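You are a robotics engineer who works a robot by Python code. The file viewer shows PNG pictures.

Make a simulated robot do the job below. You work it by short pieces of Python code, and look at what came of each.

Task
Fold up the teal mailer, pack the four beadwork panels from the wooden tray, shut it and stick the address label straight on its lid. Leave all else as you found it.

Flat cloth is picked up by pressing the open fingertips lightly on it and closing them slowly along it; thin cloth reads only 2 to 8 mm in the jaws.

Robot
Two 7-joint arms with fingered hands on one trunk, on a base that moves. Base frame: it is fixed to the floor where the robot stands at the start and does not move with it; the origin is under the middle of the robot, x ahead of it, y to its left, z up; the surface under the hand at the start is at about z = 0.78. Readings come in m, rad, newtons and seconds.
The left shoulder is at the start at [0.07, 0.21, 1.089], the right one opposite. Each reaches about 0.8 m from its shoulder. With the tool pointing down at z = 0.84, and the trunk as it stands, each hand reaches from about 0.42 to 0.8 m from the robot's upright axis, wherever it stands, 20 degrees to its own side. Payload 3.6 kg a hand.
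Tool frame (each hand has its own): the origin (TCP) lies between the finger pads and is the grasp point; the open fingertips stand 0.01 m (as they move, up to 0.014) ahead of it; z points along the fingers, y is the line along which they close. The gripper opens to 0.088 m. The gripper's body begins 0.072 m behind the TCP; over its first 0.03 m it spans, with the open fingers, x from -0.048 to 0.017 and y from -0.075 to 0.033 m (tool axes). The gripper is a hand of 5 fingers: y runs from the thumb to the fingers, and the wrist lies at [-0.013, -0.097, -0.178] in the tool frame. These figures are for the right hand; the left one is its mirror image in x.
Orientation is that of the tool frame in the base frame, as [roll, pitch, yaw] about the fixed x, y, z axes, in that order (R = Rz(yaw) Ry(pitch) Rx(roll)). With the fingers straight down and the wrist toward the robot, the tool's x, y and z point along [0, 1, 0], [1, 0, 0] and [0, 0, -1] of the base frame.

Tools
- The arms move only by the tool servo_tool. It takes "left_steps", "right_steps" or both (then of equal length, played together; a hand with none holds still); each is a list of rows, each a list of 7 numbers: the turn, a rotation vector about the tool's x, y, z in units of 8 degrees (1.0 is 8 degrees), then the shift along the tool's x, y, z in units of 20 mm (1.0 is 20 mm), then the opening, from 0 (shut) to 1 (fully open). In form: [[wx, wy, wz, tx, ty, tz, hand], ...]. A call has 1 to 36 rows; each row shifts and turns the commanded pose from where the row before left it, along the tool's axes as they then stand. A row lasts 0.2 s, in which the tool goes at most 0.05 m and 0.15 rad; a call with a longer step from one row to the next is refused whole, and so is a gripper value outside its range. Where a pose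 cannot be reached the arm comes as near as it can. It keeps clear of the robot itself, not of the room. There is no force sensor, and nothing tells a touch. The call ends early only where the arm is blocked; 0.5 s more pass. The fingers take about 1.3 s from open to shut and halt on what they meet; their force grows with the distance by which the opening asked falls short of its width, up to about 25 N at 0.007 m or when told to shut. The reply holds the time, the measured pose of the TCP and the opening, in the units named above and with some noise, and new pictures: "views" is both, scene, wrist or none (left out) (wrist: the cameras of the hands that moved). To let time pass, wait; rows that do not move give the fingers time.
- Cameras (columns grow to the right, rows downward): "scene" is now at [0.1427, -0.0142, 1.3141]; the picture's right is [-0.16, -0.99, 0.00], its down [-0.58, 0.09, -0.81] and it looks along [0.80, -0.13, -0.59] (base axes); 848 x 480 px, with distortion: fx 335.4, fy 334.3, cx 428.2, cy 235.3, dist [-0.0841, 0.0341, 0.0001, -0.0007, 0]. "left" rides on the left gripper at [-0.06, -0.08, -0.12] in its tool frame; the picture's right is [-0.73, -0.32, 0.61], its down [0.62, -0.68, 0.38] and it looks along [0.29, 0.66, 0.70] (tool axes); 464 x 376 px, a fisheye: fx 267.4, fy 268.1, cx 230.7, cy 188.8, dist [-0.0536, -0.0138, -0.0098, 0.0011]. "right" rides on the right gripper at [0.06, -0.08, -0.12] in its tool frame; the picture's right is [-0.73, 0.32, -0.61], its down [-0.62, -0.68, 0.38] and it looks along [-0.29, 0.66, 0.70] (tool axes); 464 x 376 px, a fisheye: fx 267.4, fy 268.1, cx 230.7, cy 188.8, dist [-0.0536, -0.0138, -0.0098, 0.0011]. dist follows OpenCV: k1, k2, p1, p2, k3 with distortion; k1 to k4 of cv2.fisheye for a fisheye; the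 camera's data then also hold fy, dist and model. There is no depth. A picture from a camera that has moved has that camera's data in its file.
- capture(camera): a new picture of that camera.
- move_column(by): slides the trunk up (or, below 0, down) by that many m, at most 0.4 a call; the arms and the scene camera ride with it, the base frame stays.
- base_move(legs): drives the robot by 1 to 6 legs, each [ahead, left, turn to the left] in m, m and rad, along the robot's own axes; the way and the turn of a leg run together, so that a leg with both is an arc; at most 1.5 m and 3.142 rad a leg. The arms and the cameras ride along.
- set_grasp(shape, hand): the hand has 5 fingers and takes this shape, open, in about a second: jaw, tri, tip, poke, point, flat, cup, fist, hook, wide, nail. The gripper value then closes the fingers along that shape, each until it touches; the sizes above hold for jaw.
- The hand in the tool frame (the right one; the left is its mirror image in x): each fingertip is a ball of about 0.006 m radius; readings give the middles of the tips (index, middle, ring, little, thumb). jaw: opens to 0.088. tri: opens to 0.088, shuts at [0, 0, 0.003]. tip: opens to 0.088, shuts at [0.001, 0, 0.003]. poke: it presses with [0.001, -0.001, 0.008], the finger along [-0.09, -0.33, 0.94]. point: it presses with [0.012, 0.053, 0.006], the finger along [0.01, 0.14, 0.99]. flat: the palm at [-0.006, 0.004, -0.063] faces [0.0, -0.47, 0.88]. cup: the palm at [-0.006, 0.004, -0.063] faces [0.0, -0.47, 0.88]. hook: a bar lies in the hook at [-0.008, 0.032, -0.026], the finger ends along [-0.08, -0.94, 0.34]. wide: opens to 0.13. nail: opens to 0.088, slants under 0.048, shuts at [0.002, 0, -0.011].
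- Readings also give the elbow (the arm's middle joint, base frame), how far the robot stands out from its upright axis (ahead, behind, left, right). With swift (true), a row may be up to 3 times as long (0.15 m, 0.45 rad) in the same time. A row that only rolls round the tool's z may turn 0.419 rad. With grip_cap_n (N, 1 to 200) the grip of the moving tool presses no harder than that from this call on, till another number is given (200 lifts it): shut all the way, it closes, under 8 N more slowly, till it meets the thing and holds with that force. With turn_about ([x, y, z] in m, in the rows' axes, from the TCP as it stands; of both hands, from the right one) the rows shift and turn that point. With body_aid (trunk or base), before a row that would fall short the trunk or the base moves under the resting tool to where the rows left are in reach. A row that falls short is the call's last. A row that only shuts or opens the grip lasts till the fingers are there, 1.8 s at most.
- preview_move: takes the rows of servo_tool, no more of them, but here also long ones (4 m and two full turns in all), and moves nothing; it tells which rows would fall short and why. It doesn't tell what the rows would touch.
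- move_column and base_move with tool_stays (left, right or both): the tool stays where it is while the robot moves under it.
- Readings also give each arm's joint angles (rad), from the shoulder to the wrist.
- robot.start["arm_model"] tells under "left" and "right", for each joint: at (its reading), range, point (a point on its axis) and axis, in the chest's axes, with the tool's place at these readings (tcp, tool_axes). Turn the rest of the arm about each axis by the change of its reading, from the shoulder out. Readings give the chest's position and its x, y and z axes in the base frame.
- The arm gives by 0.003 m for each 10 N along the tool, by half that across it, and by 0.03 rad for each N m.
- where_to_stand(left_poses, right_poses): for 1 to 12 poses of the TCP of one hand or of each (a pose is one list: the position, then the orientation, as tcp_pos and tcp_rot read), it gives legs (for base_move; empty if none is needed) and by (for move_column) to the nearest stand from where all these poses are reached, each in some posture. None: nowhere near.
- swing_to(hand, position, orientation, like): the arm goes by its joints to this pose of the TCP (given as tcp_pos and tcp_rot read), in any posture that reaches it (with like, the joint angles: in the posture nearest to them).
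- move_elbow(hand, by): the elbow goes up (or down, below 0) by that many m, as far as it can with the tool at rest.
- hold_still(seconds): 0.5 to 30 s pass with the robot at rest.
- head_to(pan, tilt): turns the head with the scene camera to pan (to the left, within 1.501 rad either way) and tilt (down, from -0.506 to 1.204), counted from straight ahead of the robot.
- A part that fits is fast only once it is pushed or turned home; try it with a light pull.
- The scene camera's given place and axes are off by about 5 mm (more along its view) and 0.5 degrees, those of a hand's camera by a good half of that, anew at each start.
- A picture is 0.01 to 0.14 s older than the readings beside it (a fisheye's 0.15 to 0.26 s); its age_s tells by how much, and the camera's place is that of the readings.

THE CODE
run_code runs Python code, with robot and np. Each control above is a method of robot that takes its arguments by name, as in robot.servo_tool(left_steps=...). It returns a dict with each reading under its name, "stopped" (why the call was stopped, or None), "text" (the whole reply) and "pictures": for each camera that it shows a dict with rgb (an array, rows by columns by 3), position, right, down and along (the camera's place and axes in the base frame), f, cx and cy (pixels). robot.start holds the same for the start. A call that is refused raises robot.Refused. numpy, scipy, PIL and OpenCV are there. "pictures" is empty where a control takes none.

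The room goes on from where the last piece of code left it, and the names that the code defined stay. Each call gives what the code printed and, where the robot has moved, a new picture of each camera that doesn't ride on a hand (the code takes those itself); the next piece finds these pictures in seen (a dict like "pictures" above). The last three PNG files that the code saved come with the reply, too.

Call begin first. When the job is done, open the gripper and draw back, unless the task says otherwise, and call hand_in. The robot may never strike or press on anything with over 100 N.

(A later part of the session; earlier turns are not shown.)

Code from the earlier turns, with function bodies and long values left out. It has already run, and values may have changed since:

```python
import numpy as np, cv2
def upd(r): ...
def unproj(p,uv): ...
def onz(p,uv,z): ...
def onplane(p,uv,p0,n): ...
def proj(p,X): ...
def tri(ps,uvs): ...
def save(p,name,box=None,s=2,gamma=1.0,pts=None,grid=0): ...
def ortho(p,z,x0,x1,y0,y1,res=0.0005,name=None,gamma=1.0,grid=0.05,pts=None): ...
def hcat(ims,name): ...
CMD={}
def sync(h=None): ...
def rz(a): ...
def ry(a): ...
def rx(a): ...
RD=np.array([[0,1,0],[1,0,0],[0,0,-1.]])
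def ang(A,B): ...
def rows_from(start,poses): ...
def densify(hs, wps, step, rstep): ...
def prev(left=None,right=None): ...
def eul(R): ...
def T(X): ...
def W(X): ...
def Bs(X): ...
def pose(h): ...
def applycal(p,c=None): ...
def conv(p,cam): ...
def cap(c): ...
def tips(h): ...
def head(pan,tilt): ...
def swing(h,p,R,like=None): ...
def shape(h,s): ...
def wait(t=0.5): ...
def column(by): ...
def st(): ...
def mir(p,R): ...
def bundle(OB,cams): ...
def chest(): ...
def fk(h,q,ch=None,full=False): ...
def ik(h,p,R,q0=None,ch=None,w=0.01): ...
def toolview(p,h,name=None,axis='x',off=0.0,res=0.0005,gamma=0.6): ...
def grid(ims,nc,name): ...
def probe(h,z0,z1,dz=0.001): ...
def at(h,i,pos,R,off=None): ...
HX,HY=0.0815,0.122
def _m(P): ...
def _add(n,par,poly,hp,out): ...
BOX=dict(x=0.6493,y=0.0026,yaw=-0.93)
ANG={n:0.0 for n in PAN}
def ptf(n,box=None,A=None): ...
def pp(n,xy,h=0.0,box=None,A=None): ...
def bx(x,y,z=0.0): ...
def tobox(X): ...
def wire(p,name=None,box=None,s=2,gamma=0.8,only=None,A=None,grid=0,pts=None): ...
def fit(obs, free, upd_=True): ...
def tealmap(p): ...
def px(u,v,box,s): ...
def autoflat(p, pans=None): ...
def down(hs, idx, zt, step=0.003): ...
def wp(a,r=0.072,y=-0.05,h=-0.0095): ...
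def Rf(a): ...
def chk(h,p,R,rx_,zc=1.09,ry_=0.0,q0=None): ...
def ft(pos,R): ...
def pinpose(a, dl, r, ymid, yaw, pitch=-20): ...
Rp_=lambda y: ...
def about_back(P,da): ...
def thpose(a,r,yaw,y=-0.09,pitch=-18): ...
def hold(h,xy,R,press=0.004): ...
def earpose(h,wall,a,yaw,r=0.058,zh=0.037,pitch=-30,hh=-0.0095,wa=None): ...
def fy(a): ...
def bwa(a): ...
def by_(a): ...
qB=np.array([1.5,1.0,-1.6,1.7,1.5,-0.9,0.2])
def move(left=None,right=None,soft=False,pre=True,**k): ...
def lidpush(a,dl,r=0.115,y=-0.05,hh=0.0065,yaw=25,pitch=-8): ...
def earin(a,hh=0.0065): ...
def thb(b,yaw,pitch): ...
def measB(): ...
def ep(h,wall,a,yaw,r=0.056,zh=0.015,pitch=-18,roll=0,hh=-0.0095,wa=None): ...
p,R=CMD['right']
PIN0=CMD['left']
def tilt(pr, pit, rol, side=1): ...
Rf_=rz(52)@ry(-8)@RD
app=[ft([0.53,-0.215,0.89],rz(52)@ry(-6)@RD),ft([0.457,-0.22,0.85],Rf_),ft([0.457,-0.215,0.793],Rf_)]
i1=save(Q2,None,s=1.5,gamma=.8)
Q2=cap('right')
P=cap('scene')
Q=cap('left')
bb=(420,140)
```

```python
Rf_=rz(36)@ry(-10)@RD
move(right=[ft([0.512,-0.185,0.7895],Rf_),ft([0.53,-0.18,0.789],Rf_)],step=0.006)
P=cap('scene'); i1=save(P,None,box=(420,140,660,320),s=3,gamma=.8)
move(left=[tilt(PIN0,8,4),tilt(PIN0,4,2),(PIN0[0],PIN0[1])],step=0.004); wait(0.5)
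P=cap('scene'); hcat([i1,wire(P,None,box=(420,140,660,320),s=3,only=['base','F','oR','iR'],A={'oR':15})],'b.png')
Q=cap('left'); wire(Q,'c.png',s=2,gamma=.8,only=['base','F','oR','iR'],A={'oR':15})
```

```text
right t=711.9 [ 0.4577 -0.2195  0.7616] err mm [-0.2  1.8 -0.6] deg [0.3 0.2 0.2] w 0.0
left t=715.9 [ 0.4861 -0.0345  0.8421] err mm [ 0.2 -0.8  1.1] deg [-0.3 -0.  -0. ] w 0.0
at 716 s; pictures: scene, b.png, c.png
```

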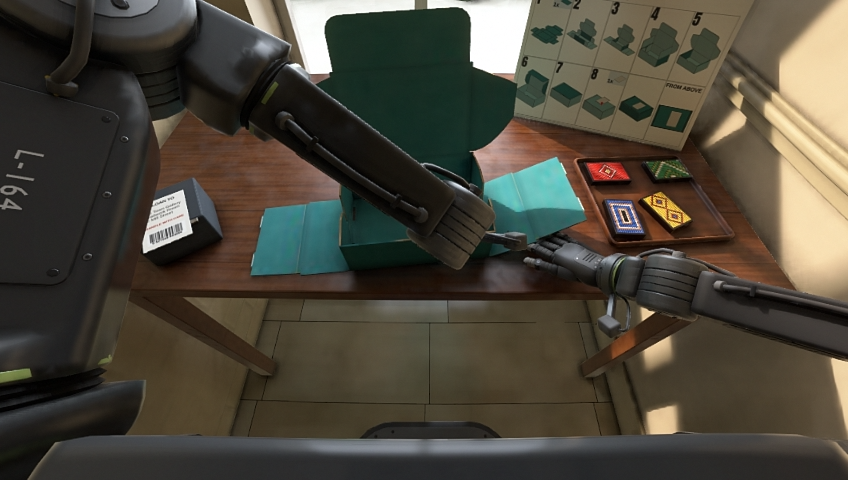

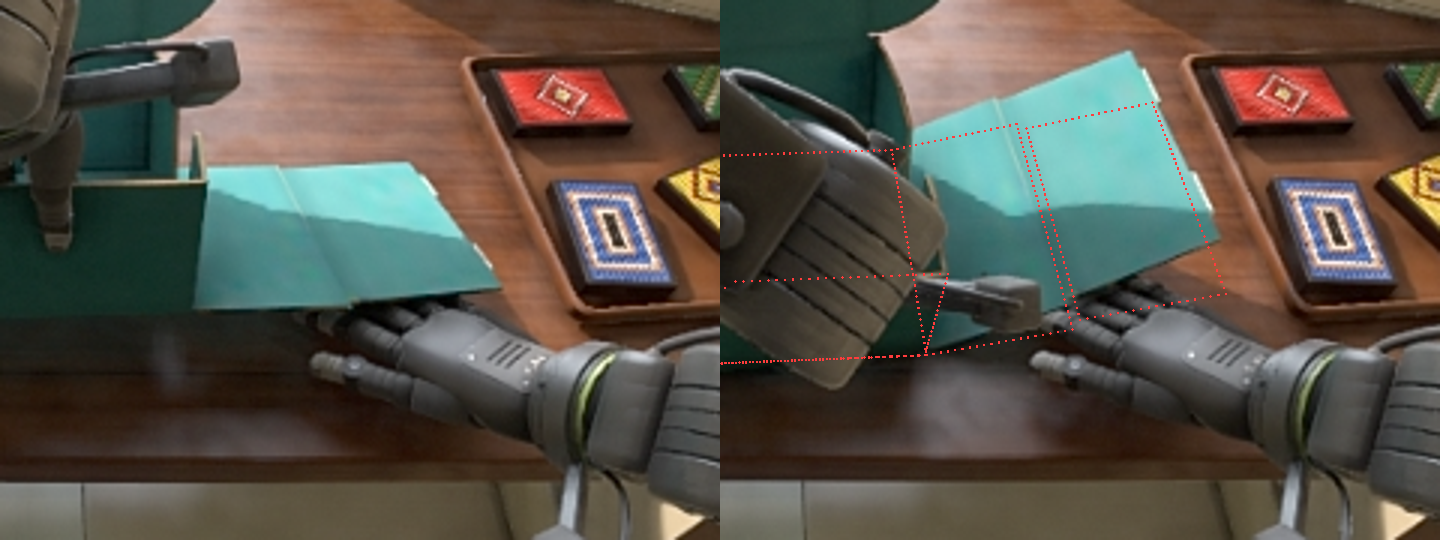

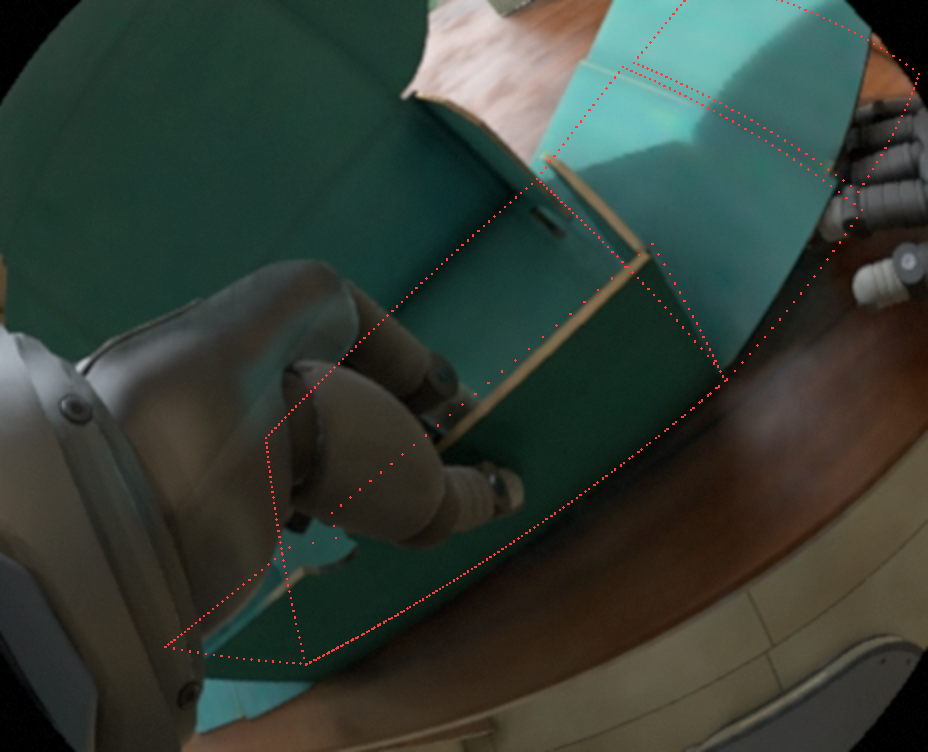

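```python
ANG['oR']=20; BOX['yaw']=7
bb=(420,140)
fit([(P,'iL',(-.076,.294),(250.5,275.5)),(P,'iL',(.076,.294),(265,208.5)),(P,'base',(-HX,HY),(349,270.5)),(P,'iR',(-.076,-.294),px(1220-720,238,bb,3)),(P,'iR',(.076,-.294),px(1130-720,51,bb,3)),(Q,'base',(-HX,-HY),px(727,370,(0,0),2)),(Q,'oR',(HX,-.2065),px(581,62,(0,0),2)),(Q,'oR',(-HX,-.2065),px(836,183,(0,0),2)),(Q,'F',(-.1655,-.121),px(645,254,(0,0),2))],['x','y','yaw','oR','F'])
wire(P,'b.png',box=(220,100,640,320),s=2.5)
print(tobox(tips('right')))
```

```text
{'x': 0.5626, 'y': 0.02, 'yaw': 5.4, 'oR': 27.0, 'F': 87.4} res [-1.1 -0.1 -0.3 -0.2 -1.1 -0.9 -1.   1.6 -0.8  0.7 -2.9  4.  -0.2 -0.9 -0.5 -1.   2.5 -3. ]
[[-0.0674 -0.1817  0.0118]
 [-0.0507 -0.1935  0.0059]
 [-0.0458 -0.2113  0.0128]
 [-0.0541 -0.2382  0.0187]
 [-0.1095 -0.1774  0.0265]]
at 716 s; pictures: b.png
```

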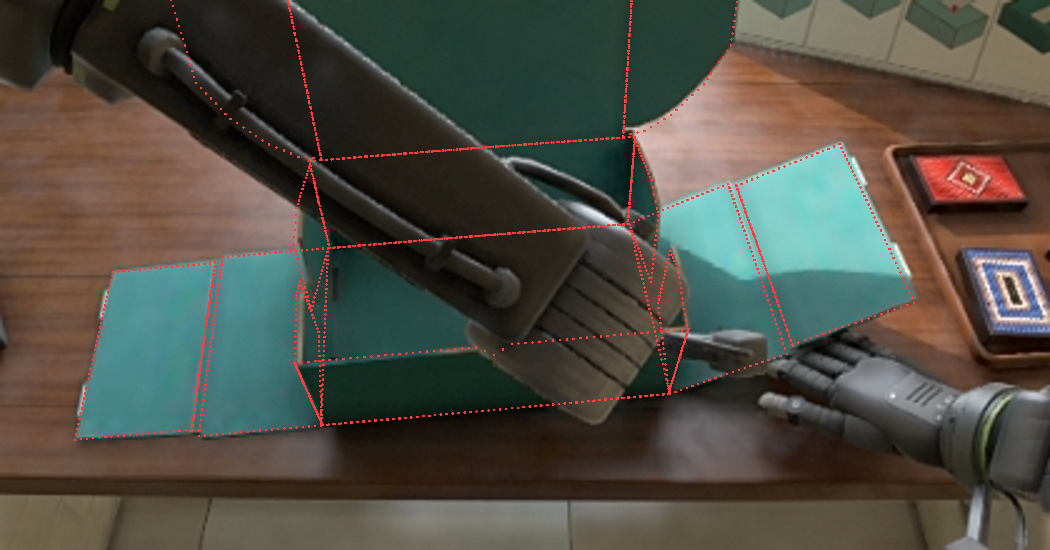

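```python
def sidept(side,a,r,x,hh=-0.0095,sp=0,pan='o'):
    s=1 if side=='L' else -1
    A={'o'+side:a,'s'+side:sp/2,'i'+side:sp/2}
    return pp(pan+side,(x,s*((HY if pan=='o' else 0.212)+r)),hh,A=A)
Rf_=rz(42)@ry(-10)@RD
move(right=[ft(sidept('R',a,0.074,-0.05),Rf_) for a in (22,30,40,50,58)],step=0.004)
P=cap('scene'); i1=wire(P,None,box=(400,100,640,300),s=3,only=['base','F','oR','iR'],A={'oR':65})
move(right=[ft(sidept('R',a,0.074,-0.05),Rf_) for a in (45,30,16)],step=0.006); wait(0.5)
P=cap('scene'); hcat([i1,wire(P,None,box=(400,100,640,300),s=3,only=['base','F','oR','iR'],A={'oR':30})],'b.png')
Q=cap('left'); wire(Q,'c.png',s=2,gamma=.8,only=['base','F','oR','iR'],A={'oR':30})
```

```text
right t=720.5 [ 0.4615 -0.1996  0.8141] err mm [0.2 2.1 0.1] deg [ 0.3  0.1 -0.3] w 0.0
right t=723.4 [ 0.4636 -0.2264  0.7676] err mm [-0.3  1.8  0.1] deg [ 0.3  0.  -0.2] w 0.0
at 724 s; pictures: scene, b.png, c.png
```

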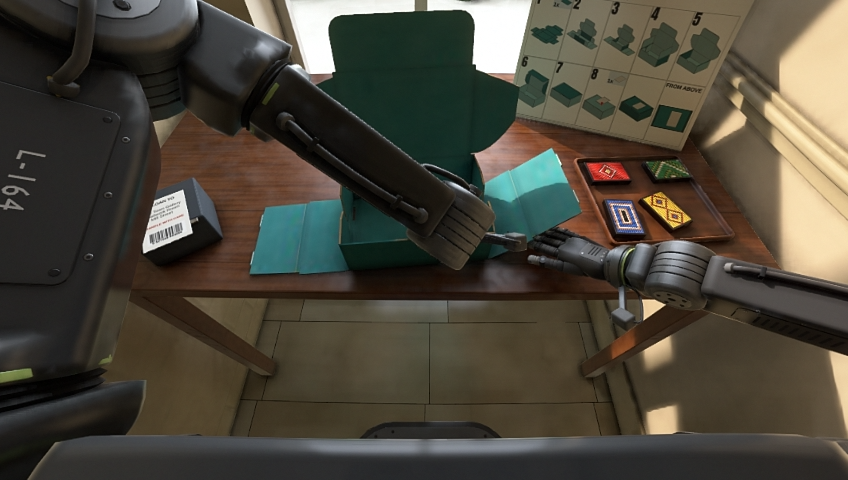

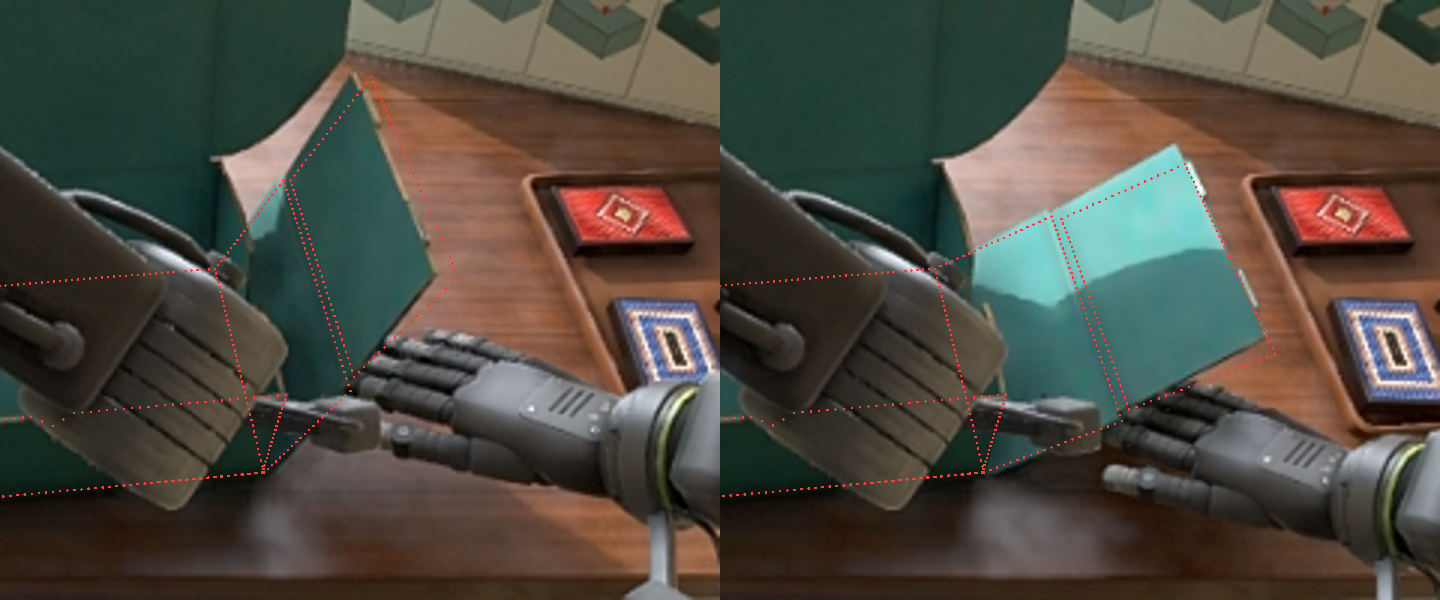

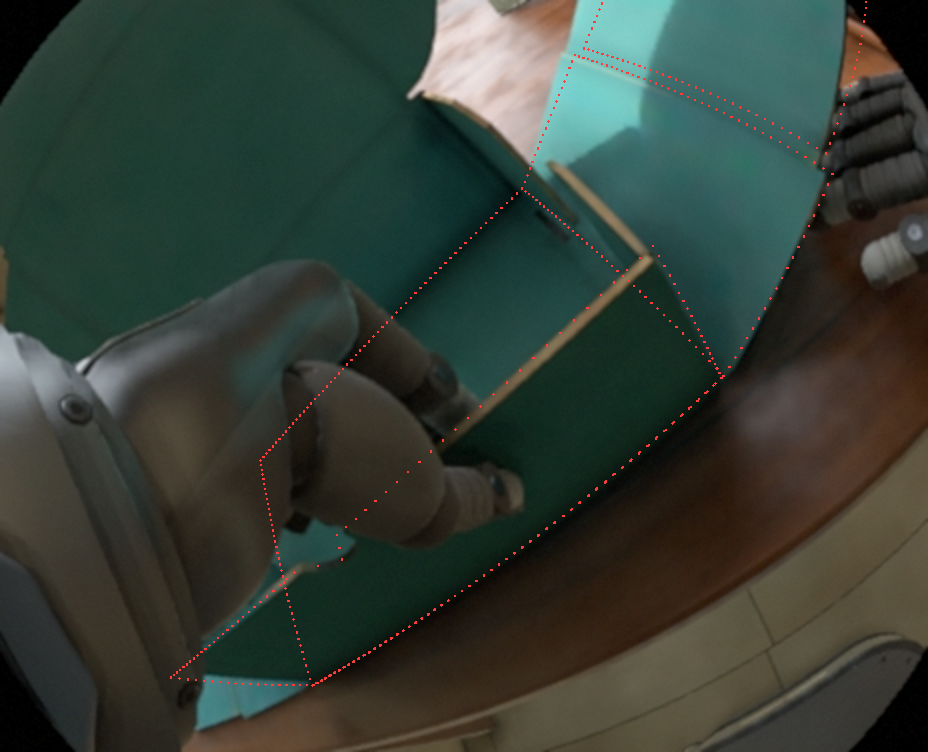

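```python
move(right=[ft(sidept('R',11,0.074,-0.05)+[0,0,0.001],Rf_)],step=0.006)
move(left=[(CMD['left'][0],CMD['left'][1],0.45)],grip_cap_n=200); wait(0.3)
p,R=CMD['left']; move(left=[(p+[0,0,0.075],R)],step=0.015)
move(left=[([0.54,0.07,0.92],rz(-47)@RD)],step=0.025)
shape('left','jaw'); move(left=[(CMD['left'][0],CMD['left'][1],0.25)]); st()
P=cap('scene'); ANG['oR']=32; wire(P,'b.png',box=(220,100,640,320),s=2.5)
```

```text
right t=724.6 [ 0.4632 -0.2268  0.7611] err mm [-0.7  2.1 -0.9] deg [ 0.3  0.  -0.2] w 0.0
left t=726.3 [ 0.4863 -0.035   0.8401] err mm [ 0.4 -1.4 -0.9] deg [-0.2  0.1 -0.2] w 0.0396
Traceback (most recent call last):
  File "code112", line 2, in <module>
    move(left=[(CMD['left'][0],CMD['left'][1],0.45)],grip_cap_n=200); wait(0.3)
                                                                      ~~~~^^^^^
Refused: 0.3 is not a number from 0.5 to 30
at 726 s; pictures: scene
```

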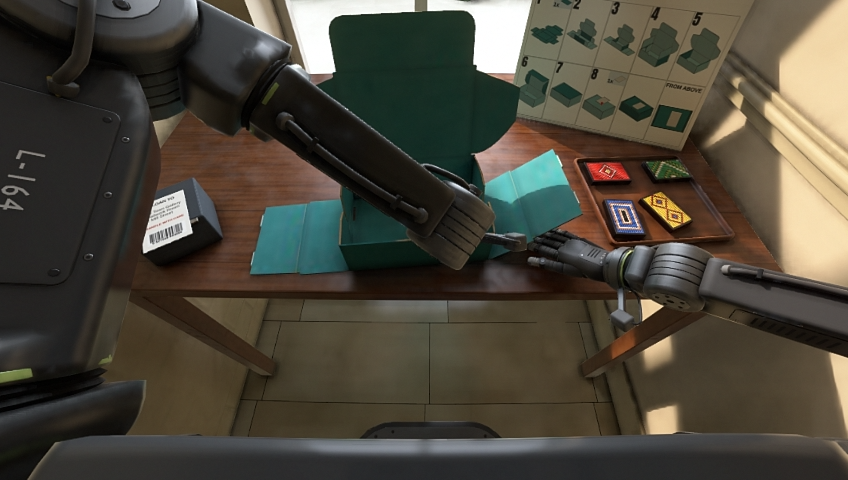

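```python
p,R=CMD['left']; move(left=[(p+[0,0,0.075],R)],step=0.015)
move(left=[([0.54,0.07,0.92],rz(-47)@RD)],step=0.025)
shape('left','jaw'); move(left=[(CMD['left'][0],CMD['left'][1],0.25)]); st()
P=cap('scene'); ANG['oR']=32; wire(P,'b.png',box=(220,100,640,320),s=2.5)
```

```text
left t=727.8 [ 0.487  -0.0358  0.9155] err mm [ 1.2 -2.2 -0.5] deg [-0.1  0.1 -0.2] w 0.0395
left t=729.9 [0.538  0.0692 0.9209] err mm [-2.  -0.8  0.9] deg [-0.  -0.2  0.2] w 0.0395
left jaw [[-0.0051, 0.0458, 0.0031], [0.0091, 0.0492, 0.0026], [0.0239, 0.0423, 0.002], [0.036, 0.0387, -0.0121], [0.0001, -0.0498, 0.0014]]
left t=732.8 [0.538  0.0691 0.9207] err mm [-2.  -0.9  0.7] deg [-0.  -0.2  0.3] w 0.0222
left [0.538  0.0691 0.9207] q [2.122, 0.744, -2.173, 2.107, 1.421, -0.628, 0.646] elb [0.3542 0.3943 1.1977] w 0.0222
right [ 0.4631 -0.2278  0.7605] q [0.853, 1.419, -1.442, 2.246, 0.78, -0.398, 0.417] elb [ 0.1899 -0.5143  1.0393] w 0.0
at 733 s; pictures: scene, b.png
```

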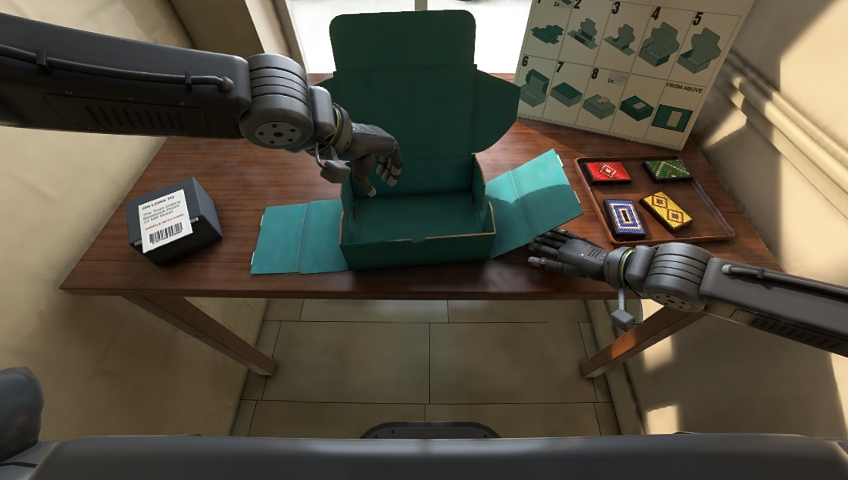

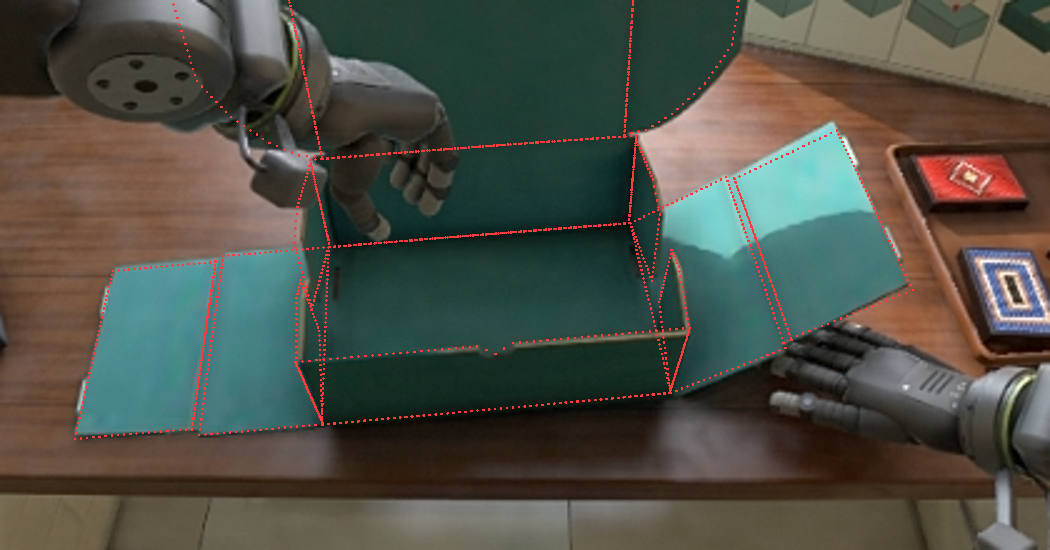

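```python
BOX['yaw']=5.2
hold('left',(-0.012,0.04),rz(BOX['yaw']-52)@RD,press=0.006)
def jawpts(g):
    return np.array([-0.007,0.006+0.0435*g,0.003+0.004*g*(1-g)*4*0.5]),np.array([0,-0.007-0.043*g,0.003])
def roll(h,a,phi,zt=None,pitch=-28,r=0.05,x=-0.005,ut=0.0105,g=1.0,sq=0.0,yawoff=0):
    s=1 if h=='left' else -1; side='L' if s==1 else 'R'
    Fp=tobox(sidept(side,a,r,x,sp=phi,pan='i'))
    if zt is not None:
        T=np.array([x,s*(HY+ut),zt]); d=Fp-T; L=np.hypot(d[1],d[2]); pitch=-np.degrees(np.arctan2(d[2],abs(d[1]))); g=(L-0.013)/0.0865
    f,t=jawpts(g); f=f*[0,1,1]
    R=rz(BOX['yaw']-s*(90-yawoff))@ry(pitch)@RD
    return (bx(*Fp)-R@f,R,float(np.clip(g-sq/0.088,0,1)))
RL=[(60,20,None),(75,25,None),(88,40,None),(89,60,None),(89,80,0.072),(89,100,0.060),(89,120,0.05),(89,140,0.042),(89,160,0.036),(90,178,0.033)]
q=None
for a,phi,zt in RL:
    p,R,g=roll('right',a,phi,zt); q,e=ik('right',p,R,q0=q if q is not None else qB); print(a,phi,np.round(tobox(p),3),round(g,2),round(np.degrees(np.arcsin(R[2,1])),1),np.round(q,2),round(e,3))
```

```text
left t=736.6 [0.5474 0.0578 0.7923] err mm [ 0.5 -1.   5.3] deg [-0.1 -0.3  0.1] w 0.0235
[0.7888 0.7903 0.7921 0.8034 0.7904]
60 20 [-0.005 -0.229  0.105] 1.0 28.0 [ 1.05  0.89 -1.01  1.32  2.35 -1.39 -1.43] 0.0
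75 25 [-0.005 -0.19   0.117] 1.0 28.0 [ 1.07  0.87 -1.03  1.42  2.32 -1.3  -1.33] 0.0
88 40 [-0.005 -0.145  0.114] 1.0 28.0 [ 1.07  0.81 -1.06  1.49  2.27 -1.2  -1.26] 0.0
89 60 [-0.005 -0.128  0.103] 1.0 28.0 [ 1.05  0.79 -1.07  1.5   2.25 -1.16 -1.26] 0.0
89 80 [-0.005 -0.105  0.094] 0.65 30.8 [ 1.02  0.75 -1.07  1.5   2.26 -1.11 -1.28] 0.0
89 100 [-0.005 -0.102  0.079] 0.67 24.8 [ 1.06  0.74 -1.13  1.51  2.17 -1.1  -1.22] 0.0
89 120 [-0.005 -0.103  0.065] 0.61 19.0 [ 1.1   0.73 -1.18  1.52  2.08 -1.09 -1.15] 0.0
89 140 [-0.005 -0.106  0.053] 0.49 13.5 [ 1.13  0.72 -1.23  1.53  2.   -1.1  -1.1 ] 0.0
89 160 [-0.005 -0.112  0.044] 0.33 8.6 [ 1.16  0.71 -1.28  1.54  1.93 -1.11 -1.05] 0.0
90 178 [-0.005 -0.119  0.038] 0.17 4.1 [ 1.19  0.7  -1.31  1.54  1.87 -1.13 -1.  ] 0.0
at 737 s; pictures: scene
```

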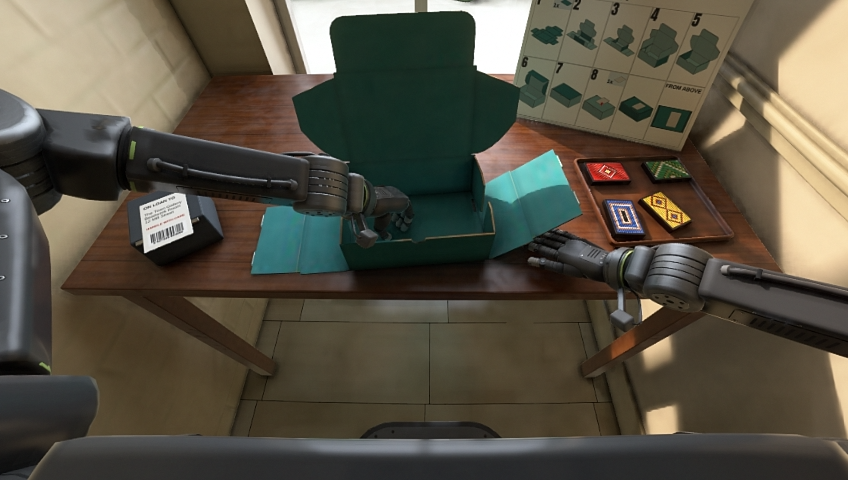

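```python
pl=[ft(sidept('R',a,0.072,x),rz(BOX['yaw']+yw)@ry(-10)@RD) for a,x,yw in [(22,-0.05,40),(32,-0.045,46),(45,-0.035,56),(58,-0.025,66),(70,-0.02,72),(80,-0.015,76),(87,-0.015,78)]]
move(right=pl,step=0.005); st(); print(tobox(tips('right')))
P=cap('scene'); wire(P,'b.png',box=(400,100,640,300),s=4,only=['base','F','oR','iR','B'],A={'oR':89})
Q=cap('left'); Q2=cap('right'); hcat([wire(Q,None,s=1.5,gamma=.7,only=['base','oR','iR'],A={'oR':89}),wire(Q2,None,s=1.5,gamma=.7,only=['oR','iR'],A={'oR':89})],'c.png')
```

```text
right t=742.6 [ 0.5403 -0.1956  0.8278] err mm [-0.9  1.4  0.1] deg [ 0.4  0.2 -0.2] w 0.0
left [0.5473 0.0564 0.7931] q [1.751, 0.667, -2.173, 1.99, 0.916, -0.55, 0.913] elb [0.394  0.3745 1.1161] w 0.0219
right [ 0.5403 -0.1956  0.8278] q [1.182, 1.084, -1.372, 1.745, 2.077, -0.951, -1.075] elb [ 0.2891 -0.4765  1.0251] w 0.0
[[-0.0354 -0.1354  0.0813]
 [-0.0151 -0.1348  0.0732]
 [ 0.0016 -0.1422  0.0802]
 [ 0.0156 -0.1667  0.0858]
 [-0.0667 -0.1659  0.0935]]
at 743 s; pictures: scene, b.png, c.png
```

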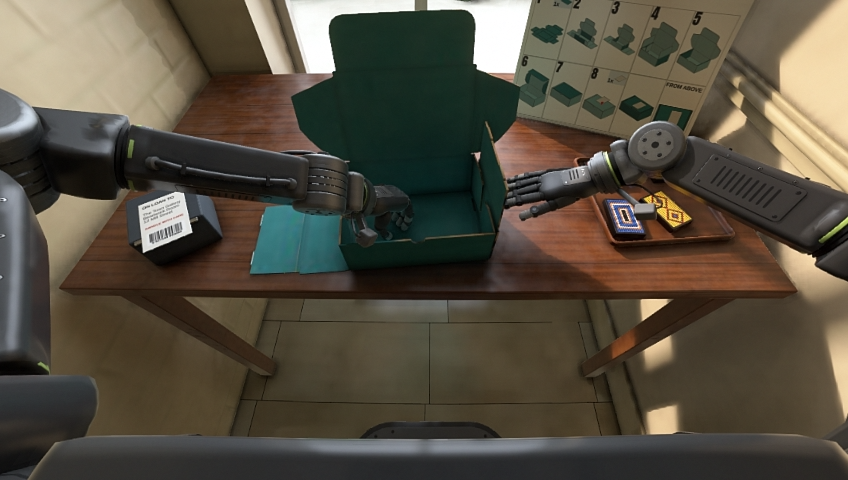

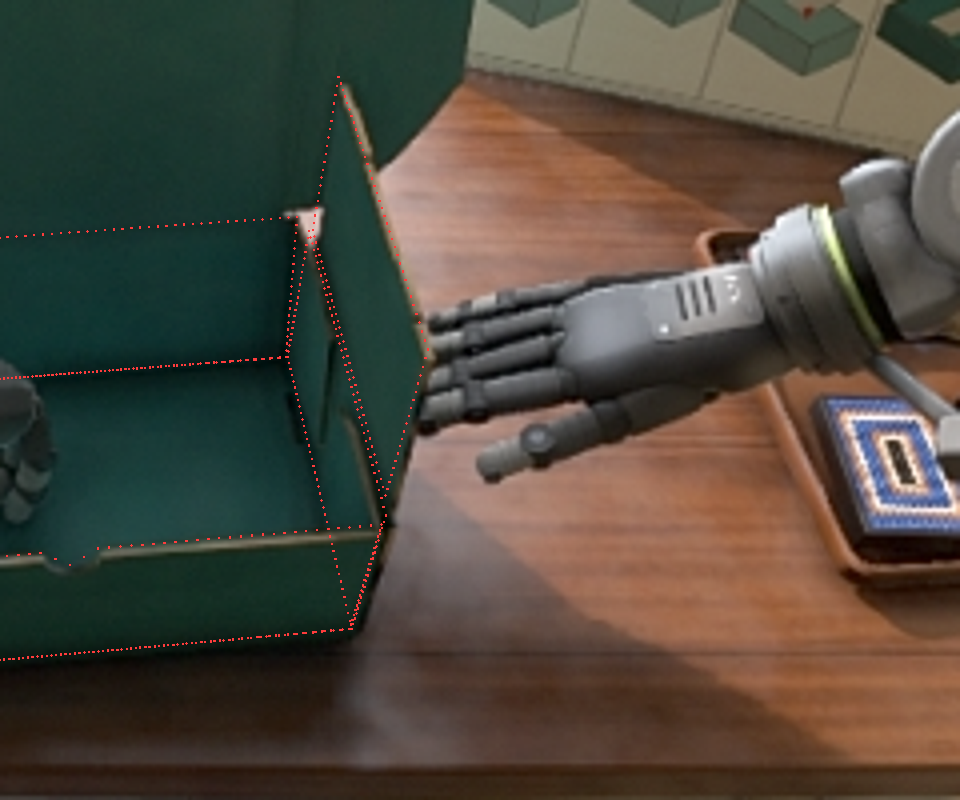

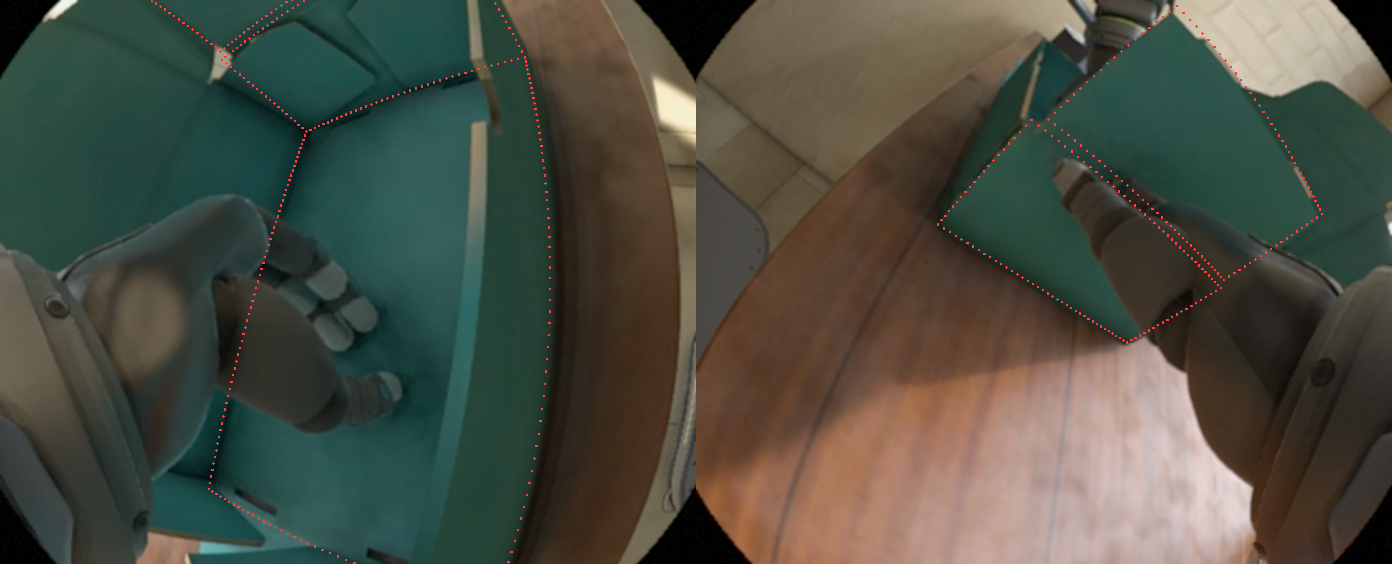

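```python
Rf2=rz(BOX['yaw']+78)@ry(-10)@RD
move(right=[ft(sidept('R',a,0.074,-0.015),Rf2) for a in (75,60,48)],step=0.008)
p,R=CMD['right']; move(right=[(p+[0,-0.07,0.02],R),(p+[0,-0.10,0.09],R)],step=0.015)
shape('right','jaw')
P=cap('scene'); wire(P,'b.png',box=(400,100,640,300),s=4,only=['base','F','oR','iR','B'],A={'oR':54,'sR':3,'iR':3})
Q=cap('left'); Q2=cap('right'); hcat([wire(Q,None,s=1.5,gamma=.7,only=['base','oR','iR'],A={'oR':54,'sR':3,'iR':3}),wire(Q2,None,s=1.5,gamma=.7,only=['oR','iR'],A={'oR':54,'sR':3,'iR':3})],'c.png')
print(tobox(pose('right')[0]))
```

```text
right t=744.6 [ 0.544  -0.2408  0.808 ] err mm [-1.1 -0.7  3.1] deg [ 1.6 -0.3 -0.3] w 0.0
right t=747.4 [ 0.5448 -0.3391  0.897 ] err mm [-0.3  1.   2.1] deg [ 0.2 -0.1 -0.2] w 0.0
right jaw [[0.0047, 0.0539, 0.0012], [-0.0098, 0.0525, 0.0027], [-0.0231, 0.0537, -0.0007], [-0.0374, 0.0518, -0.0184], [0.0091, -0.0433, 0.003]]
[-0.0501 -0.356   0.1136]
at 748 s; pictures: scene, b.png, c.png
```

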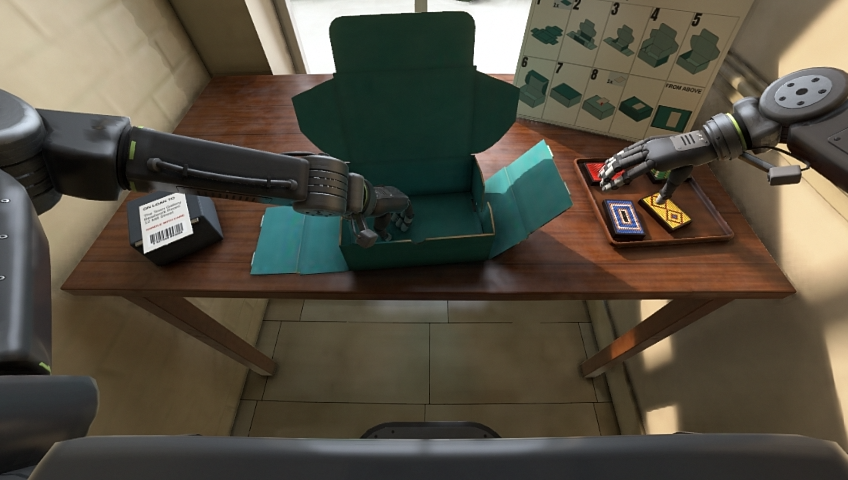

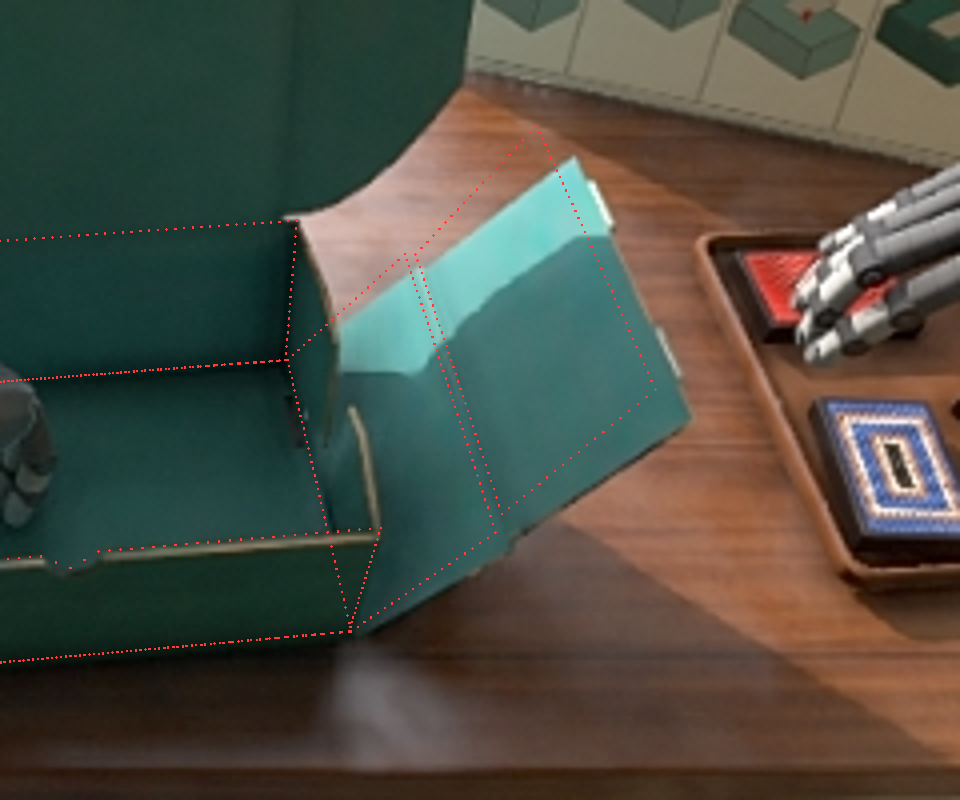

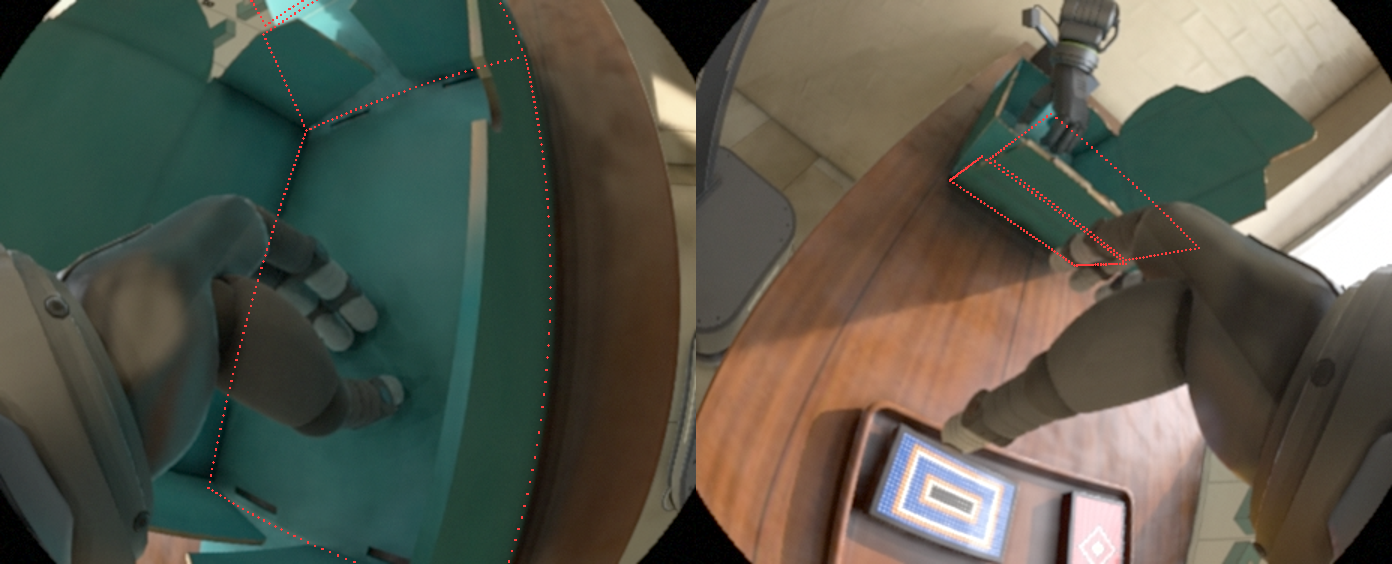

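```python
p0=roll('right',38,0,r=0.06,g=0.8,yawoff=16,pitch=-28)
pl=[roll('right',46,0,r=0.06,g=0.8,yawoff=15),roll('right',54,8,r=0.058,g=0.8,yawoff=13),roll('right',62,18,r=0.055,g=0.8,yawoff=10),roll('right',75,28,r=0.052,g=0.8,yawoff=6),roll('right',86,42,g=0.8,yawoff=2),roll('right',88,60,g=0.8)]
move(right=[(p0[0]+[0,-0.03,0.0],p0[1],0.8),p0],step=0.012)
move(right=pl,step=0.005); st(); print(tobox(tips('right')))
A_={'oR':88,'sR':30,'iR':30}
P=cap('scene'); wire(P,'b.png',box=(400,100,640,300),s=4,only=['base','F','oR','iR','B'],A=A_)
Q=cap('left'); Q2=cap('right'); hcat([wire(Q,None,s=1.5,gamma=.7,only=['base','oR','iR'],A=A_),wire(Q2,None,s=1.5,gamma=.7,only=['oR','iR'],A=A_)],'c.png')
```

```text
right t=750.8 [ 0.5722 -0.2623  0.8527] err mm [-0.6  0.5  0.2] deg [-0.1  0.1 -0.1] w 0.0714
right t=760.0 [ 0.5683 -0.1022  0.8922] err mm [-0.4  0.7  0.7] deg [ 0.   0.1 -0.4] w 0.07
left [0.5462 0.0583 0.7923] q [1.749, 0.665, -2.176, 1.988, 0.92, -0.552, 0.913] elb [0.3962 0.3753 1.1134] w 0.0229
right [ 0.5683 -0.1022  0.8922] q [1.204, 0.836, -1.285, 1.541, 2.389, -1.054, -1.302] elb [ 0.3465 -0.4234  1.0109] w 0.07
[[-0.0104 -0.0831  0.1263]
 [ 0.0051 -0.0857  0.1251]
 [ 0.0176 -0.0858  0.1297]
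 [ 0.0301 -0.0921  0.141 ]
 [-0.0048 -0.1574  0.0879]]
at 760 s; pictures: scene, b.png, c.png
```

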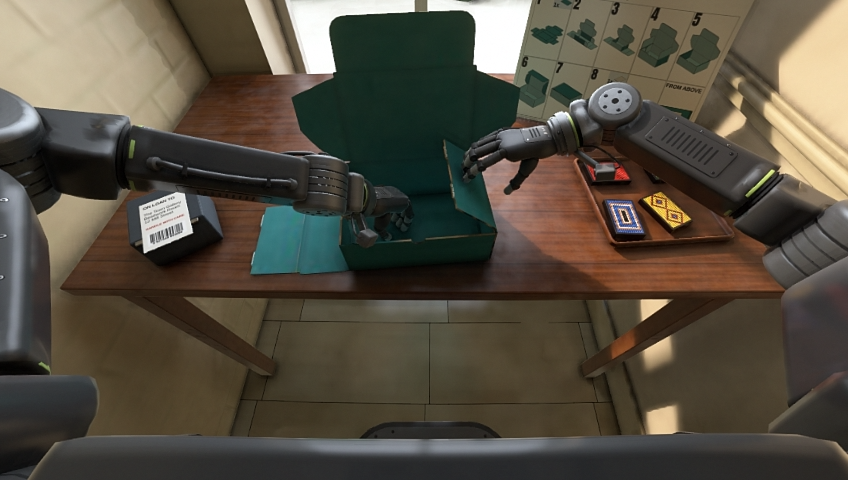

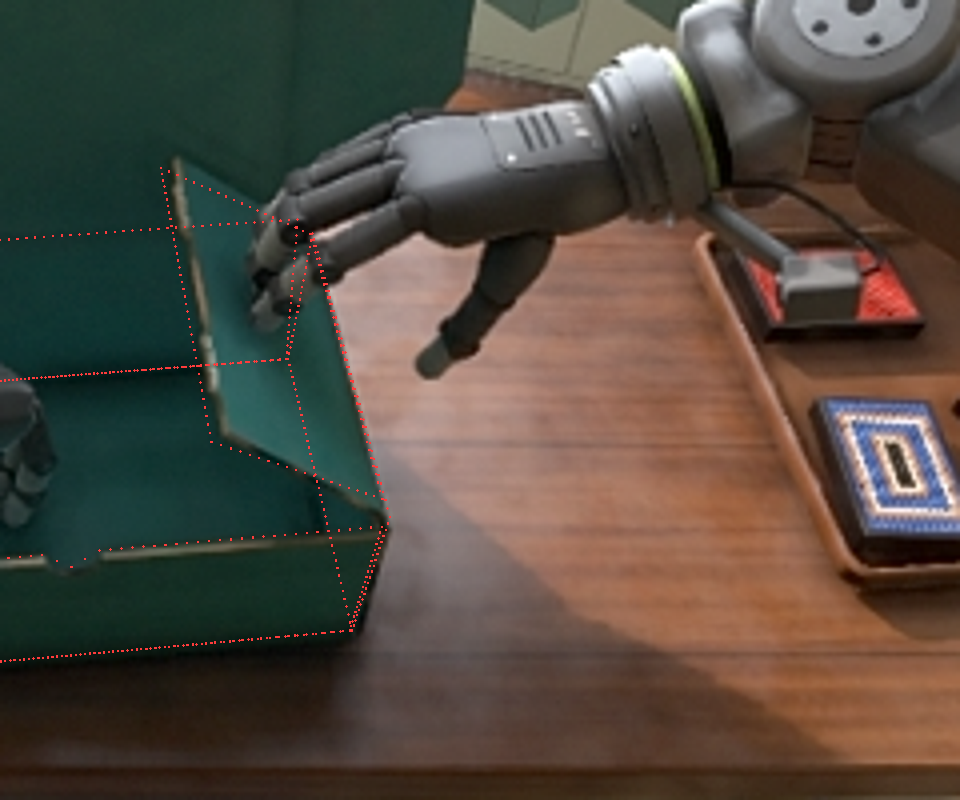

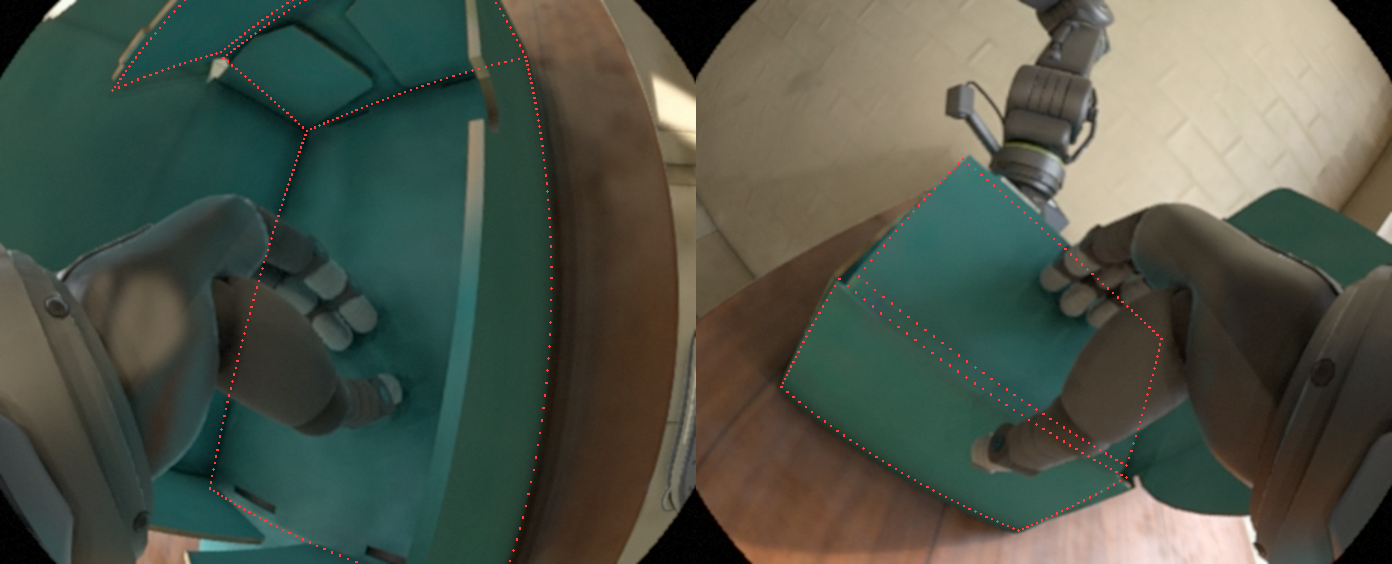

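```python
pl=[roll('right',89,80,0.070),roll('right',89,100,0.060),roll('right',89,112,0.054),roll('right',89,125,0.048)]
move(right=pl,step=0.004,grip_cap_n=200); print(tobox(tips('right')))
A_={'oR':89,'sR':62,'iR':62}
P=cap('scene'); wire(P,'b.png',box=(400,100,640,300),s=4,only=['base','F','oR','iR','B'],A=A_)
Q=cap('left'); Q2=cap('right'); hcat([wire(Q,None,s=1.5,gamma=.7,only=['base','oR','iR'],A=A_),wire(Q2,None,s=1.5,gamma=.7,only=['oR','iR'],A=A_)],'c.png')
```

```text
right t=763.8 [ 0.5661 -0.081   0.8487] err mm [-0.8  2.4  3.4] deg [ 0.4 -0.2 -0.2] w 0.0507
[[-0.0113 -0.0702  0.072 ]
 [ 0.0033 -0.0686  0.0736]
 [ 0.0165 -0.0732  0.0749]
 [ 0.0303 -0.0765  0.0833]
 [-0.0062 -0.129   0.0533]]
at 764 s; pictures: scene, b.png, c.png
```

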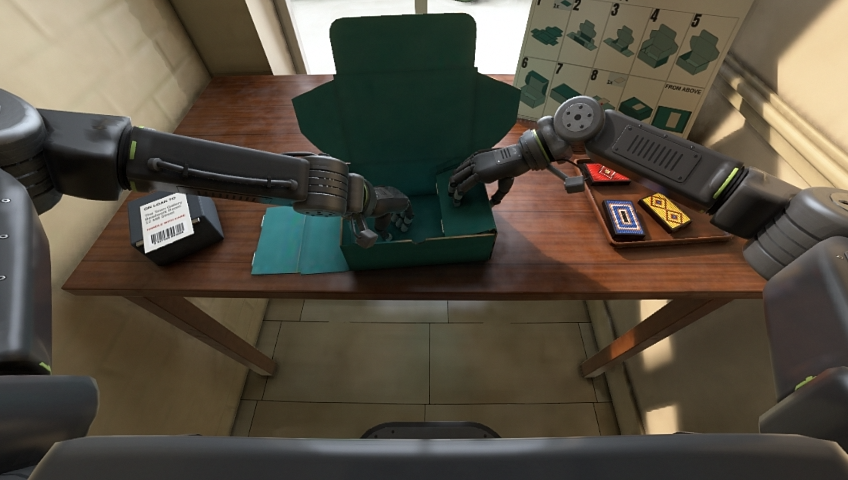

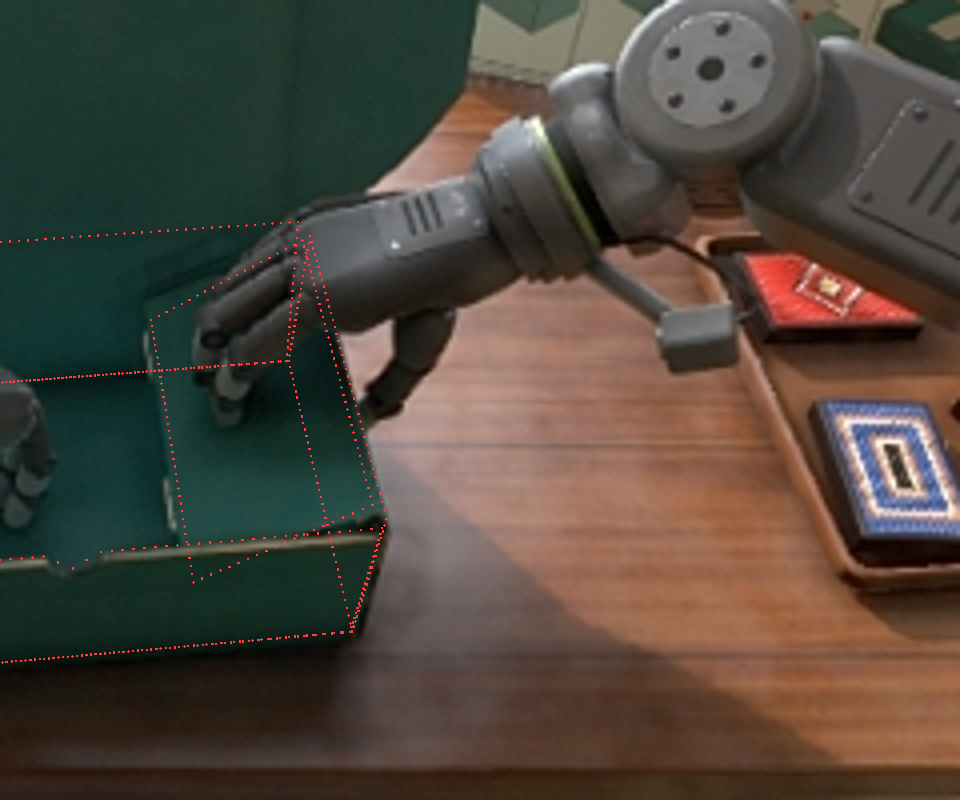

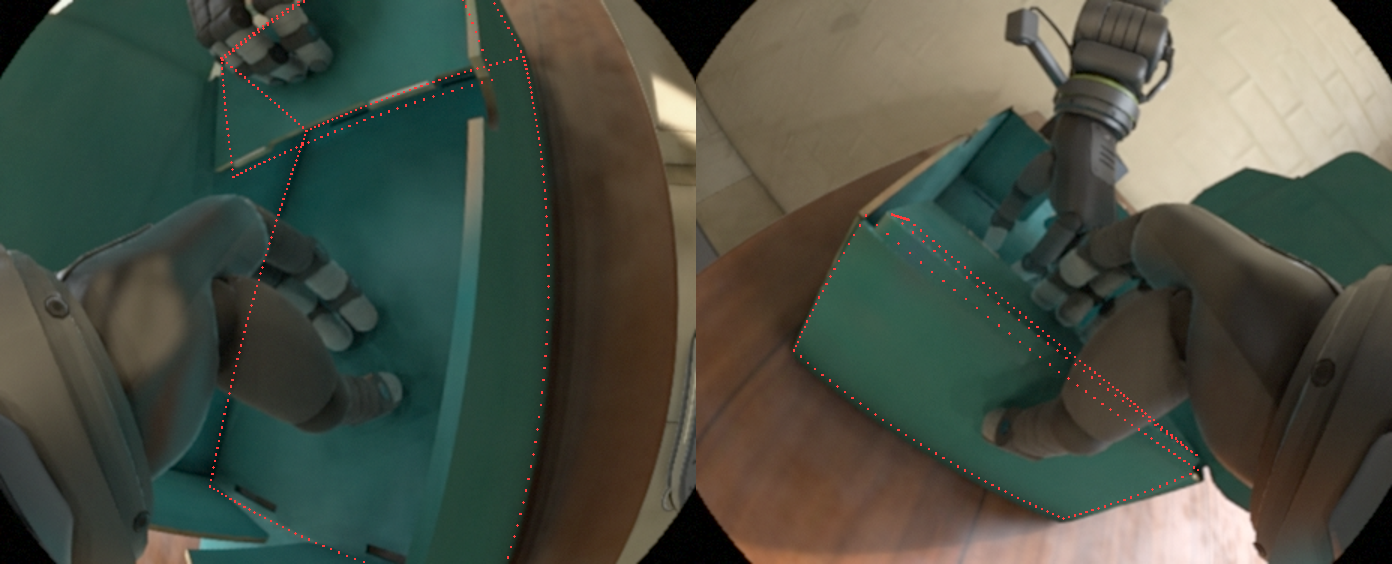

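```python
pl=[roll('right',89,140,0.042,ut=0.012),roll('right',89,152,0.038,ut=0.012),roll('right',89,164,0.035,ut=0.012)]
move(right=pl,step=0.003); print(tobox(tips('right')))
A_={'oR':89,'sR':80,'iR':80}
P=cap('scene'); wire(P,'b.png',box=(400,100,640,300),s=4,only=['base','F','oR','iR','B'],A=A_)
Q=cap('left'); Q2=cap('right'); hcat([wire(Q,None,s=1.5,gamma=.7,only=['base','oR','iR'],A=A_),wire(Q2,None,s=1.5,gamma=.7,only=['oR','iR'],A=A_)],'c.png')
```

```text
right t=766.4 [ 0.5664 -0.0876  0.8447] err mm [-1.5  6.7 19.3] deg [ 2.8 -0.6 -0. ] w 0.0484
[[-0.0114 -0.0706  0.066 ]
 [ 0.0032 -0.0704  0.0668]
 [ 0.017  -0.0742  0.0688]
 [ 0.0297 -0.0814  0.0779]
 [-0.0062 -0.1311  0.0557]]
at 766 s; pictures: scene, b.png, c.png
```

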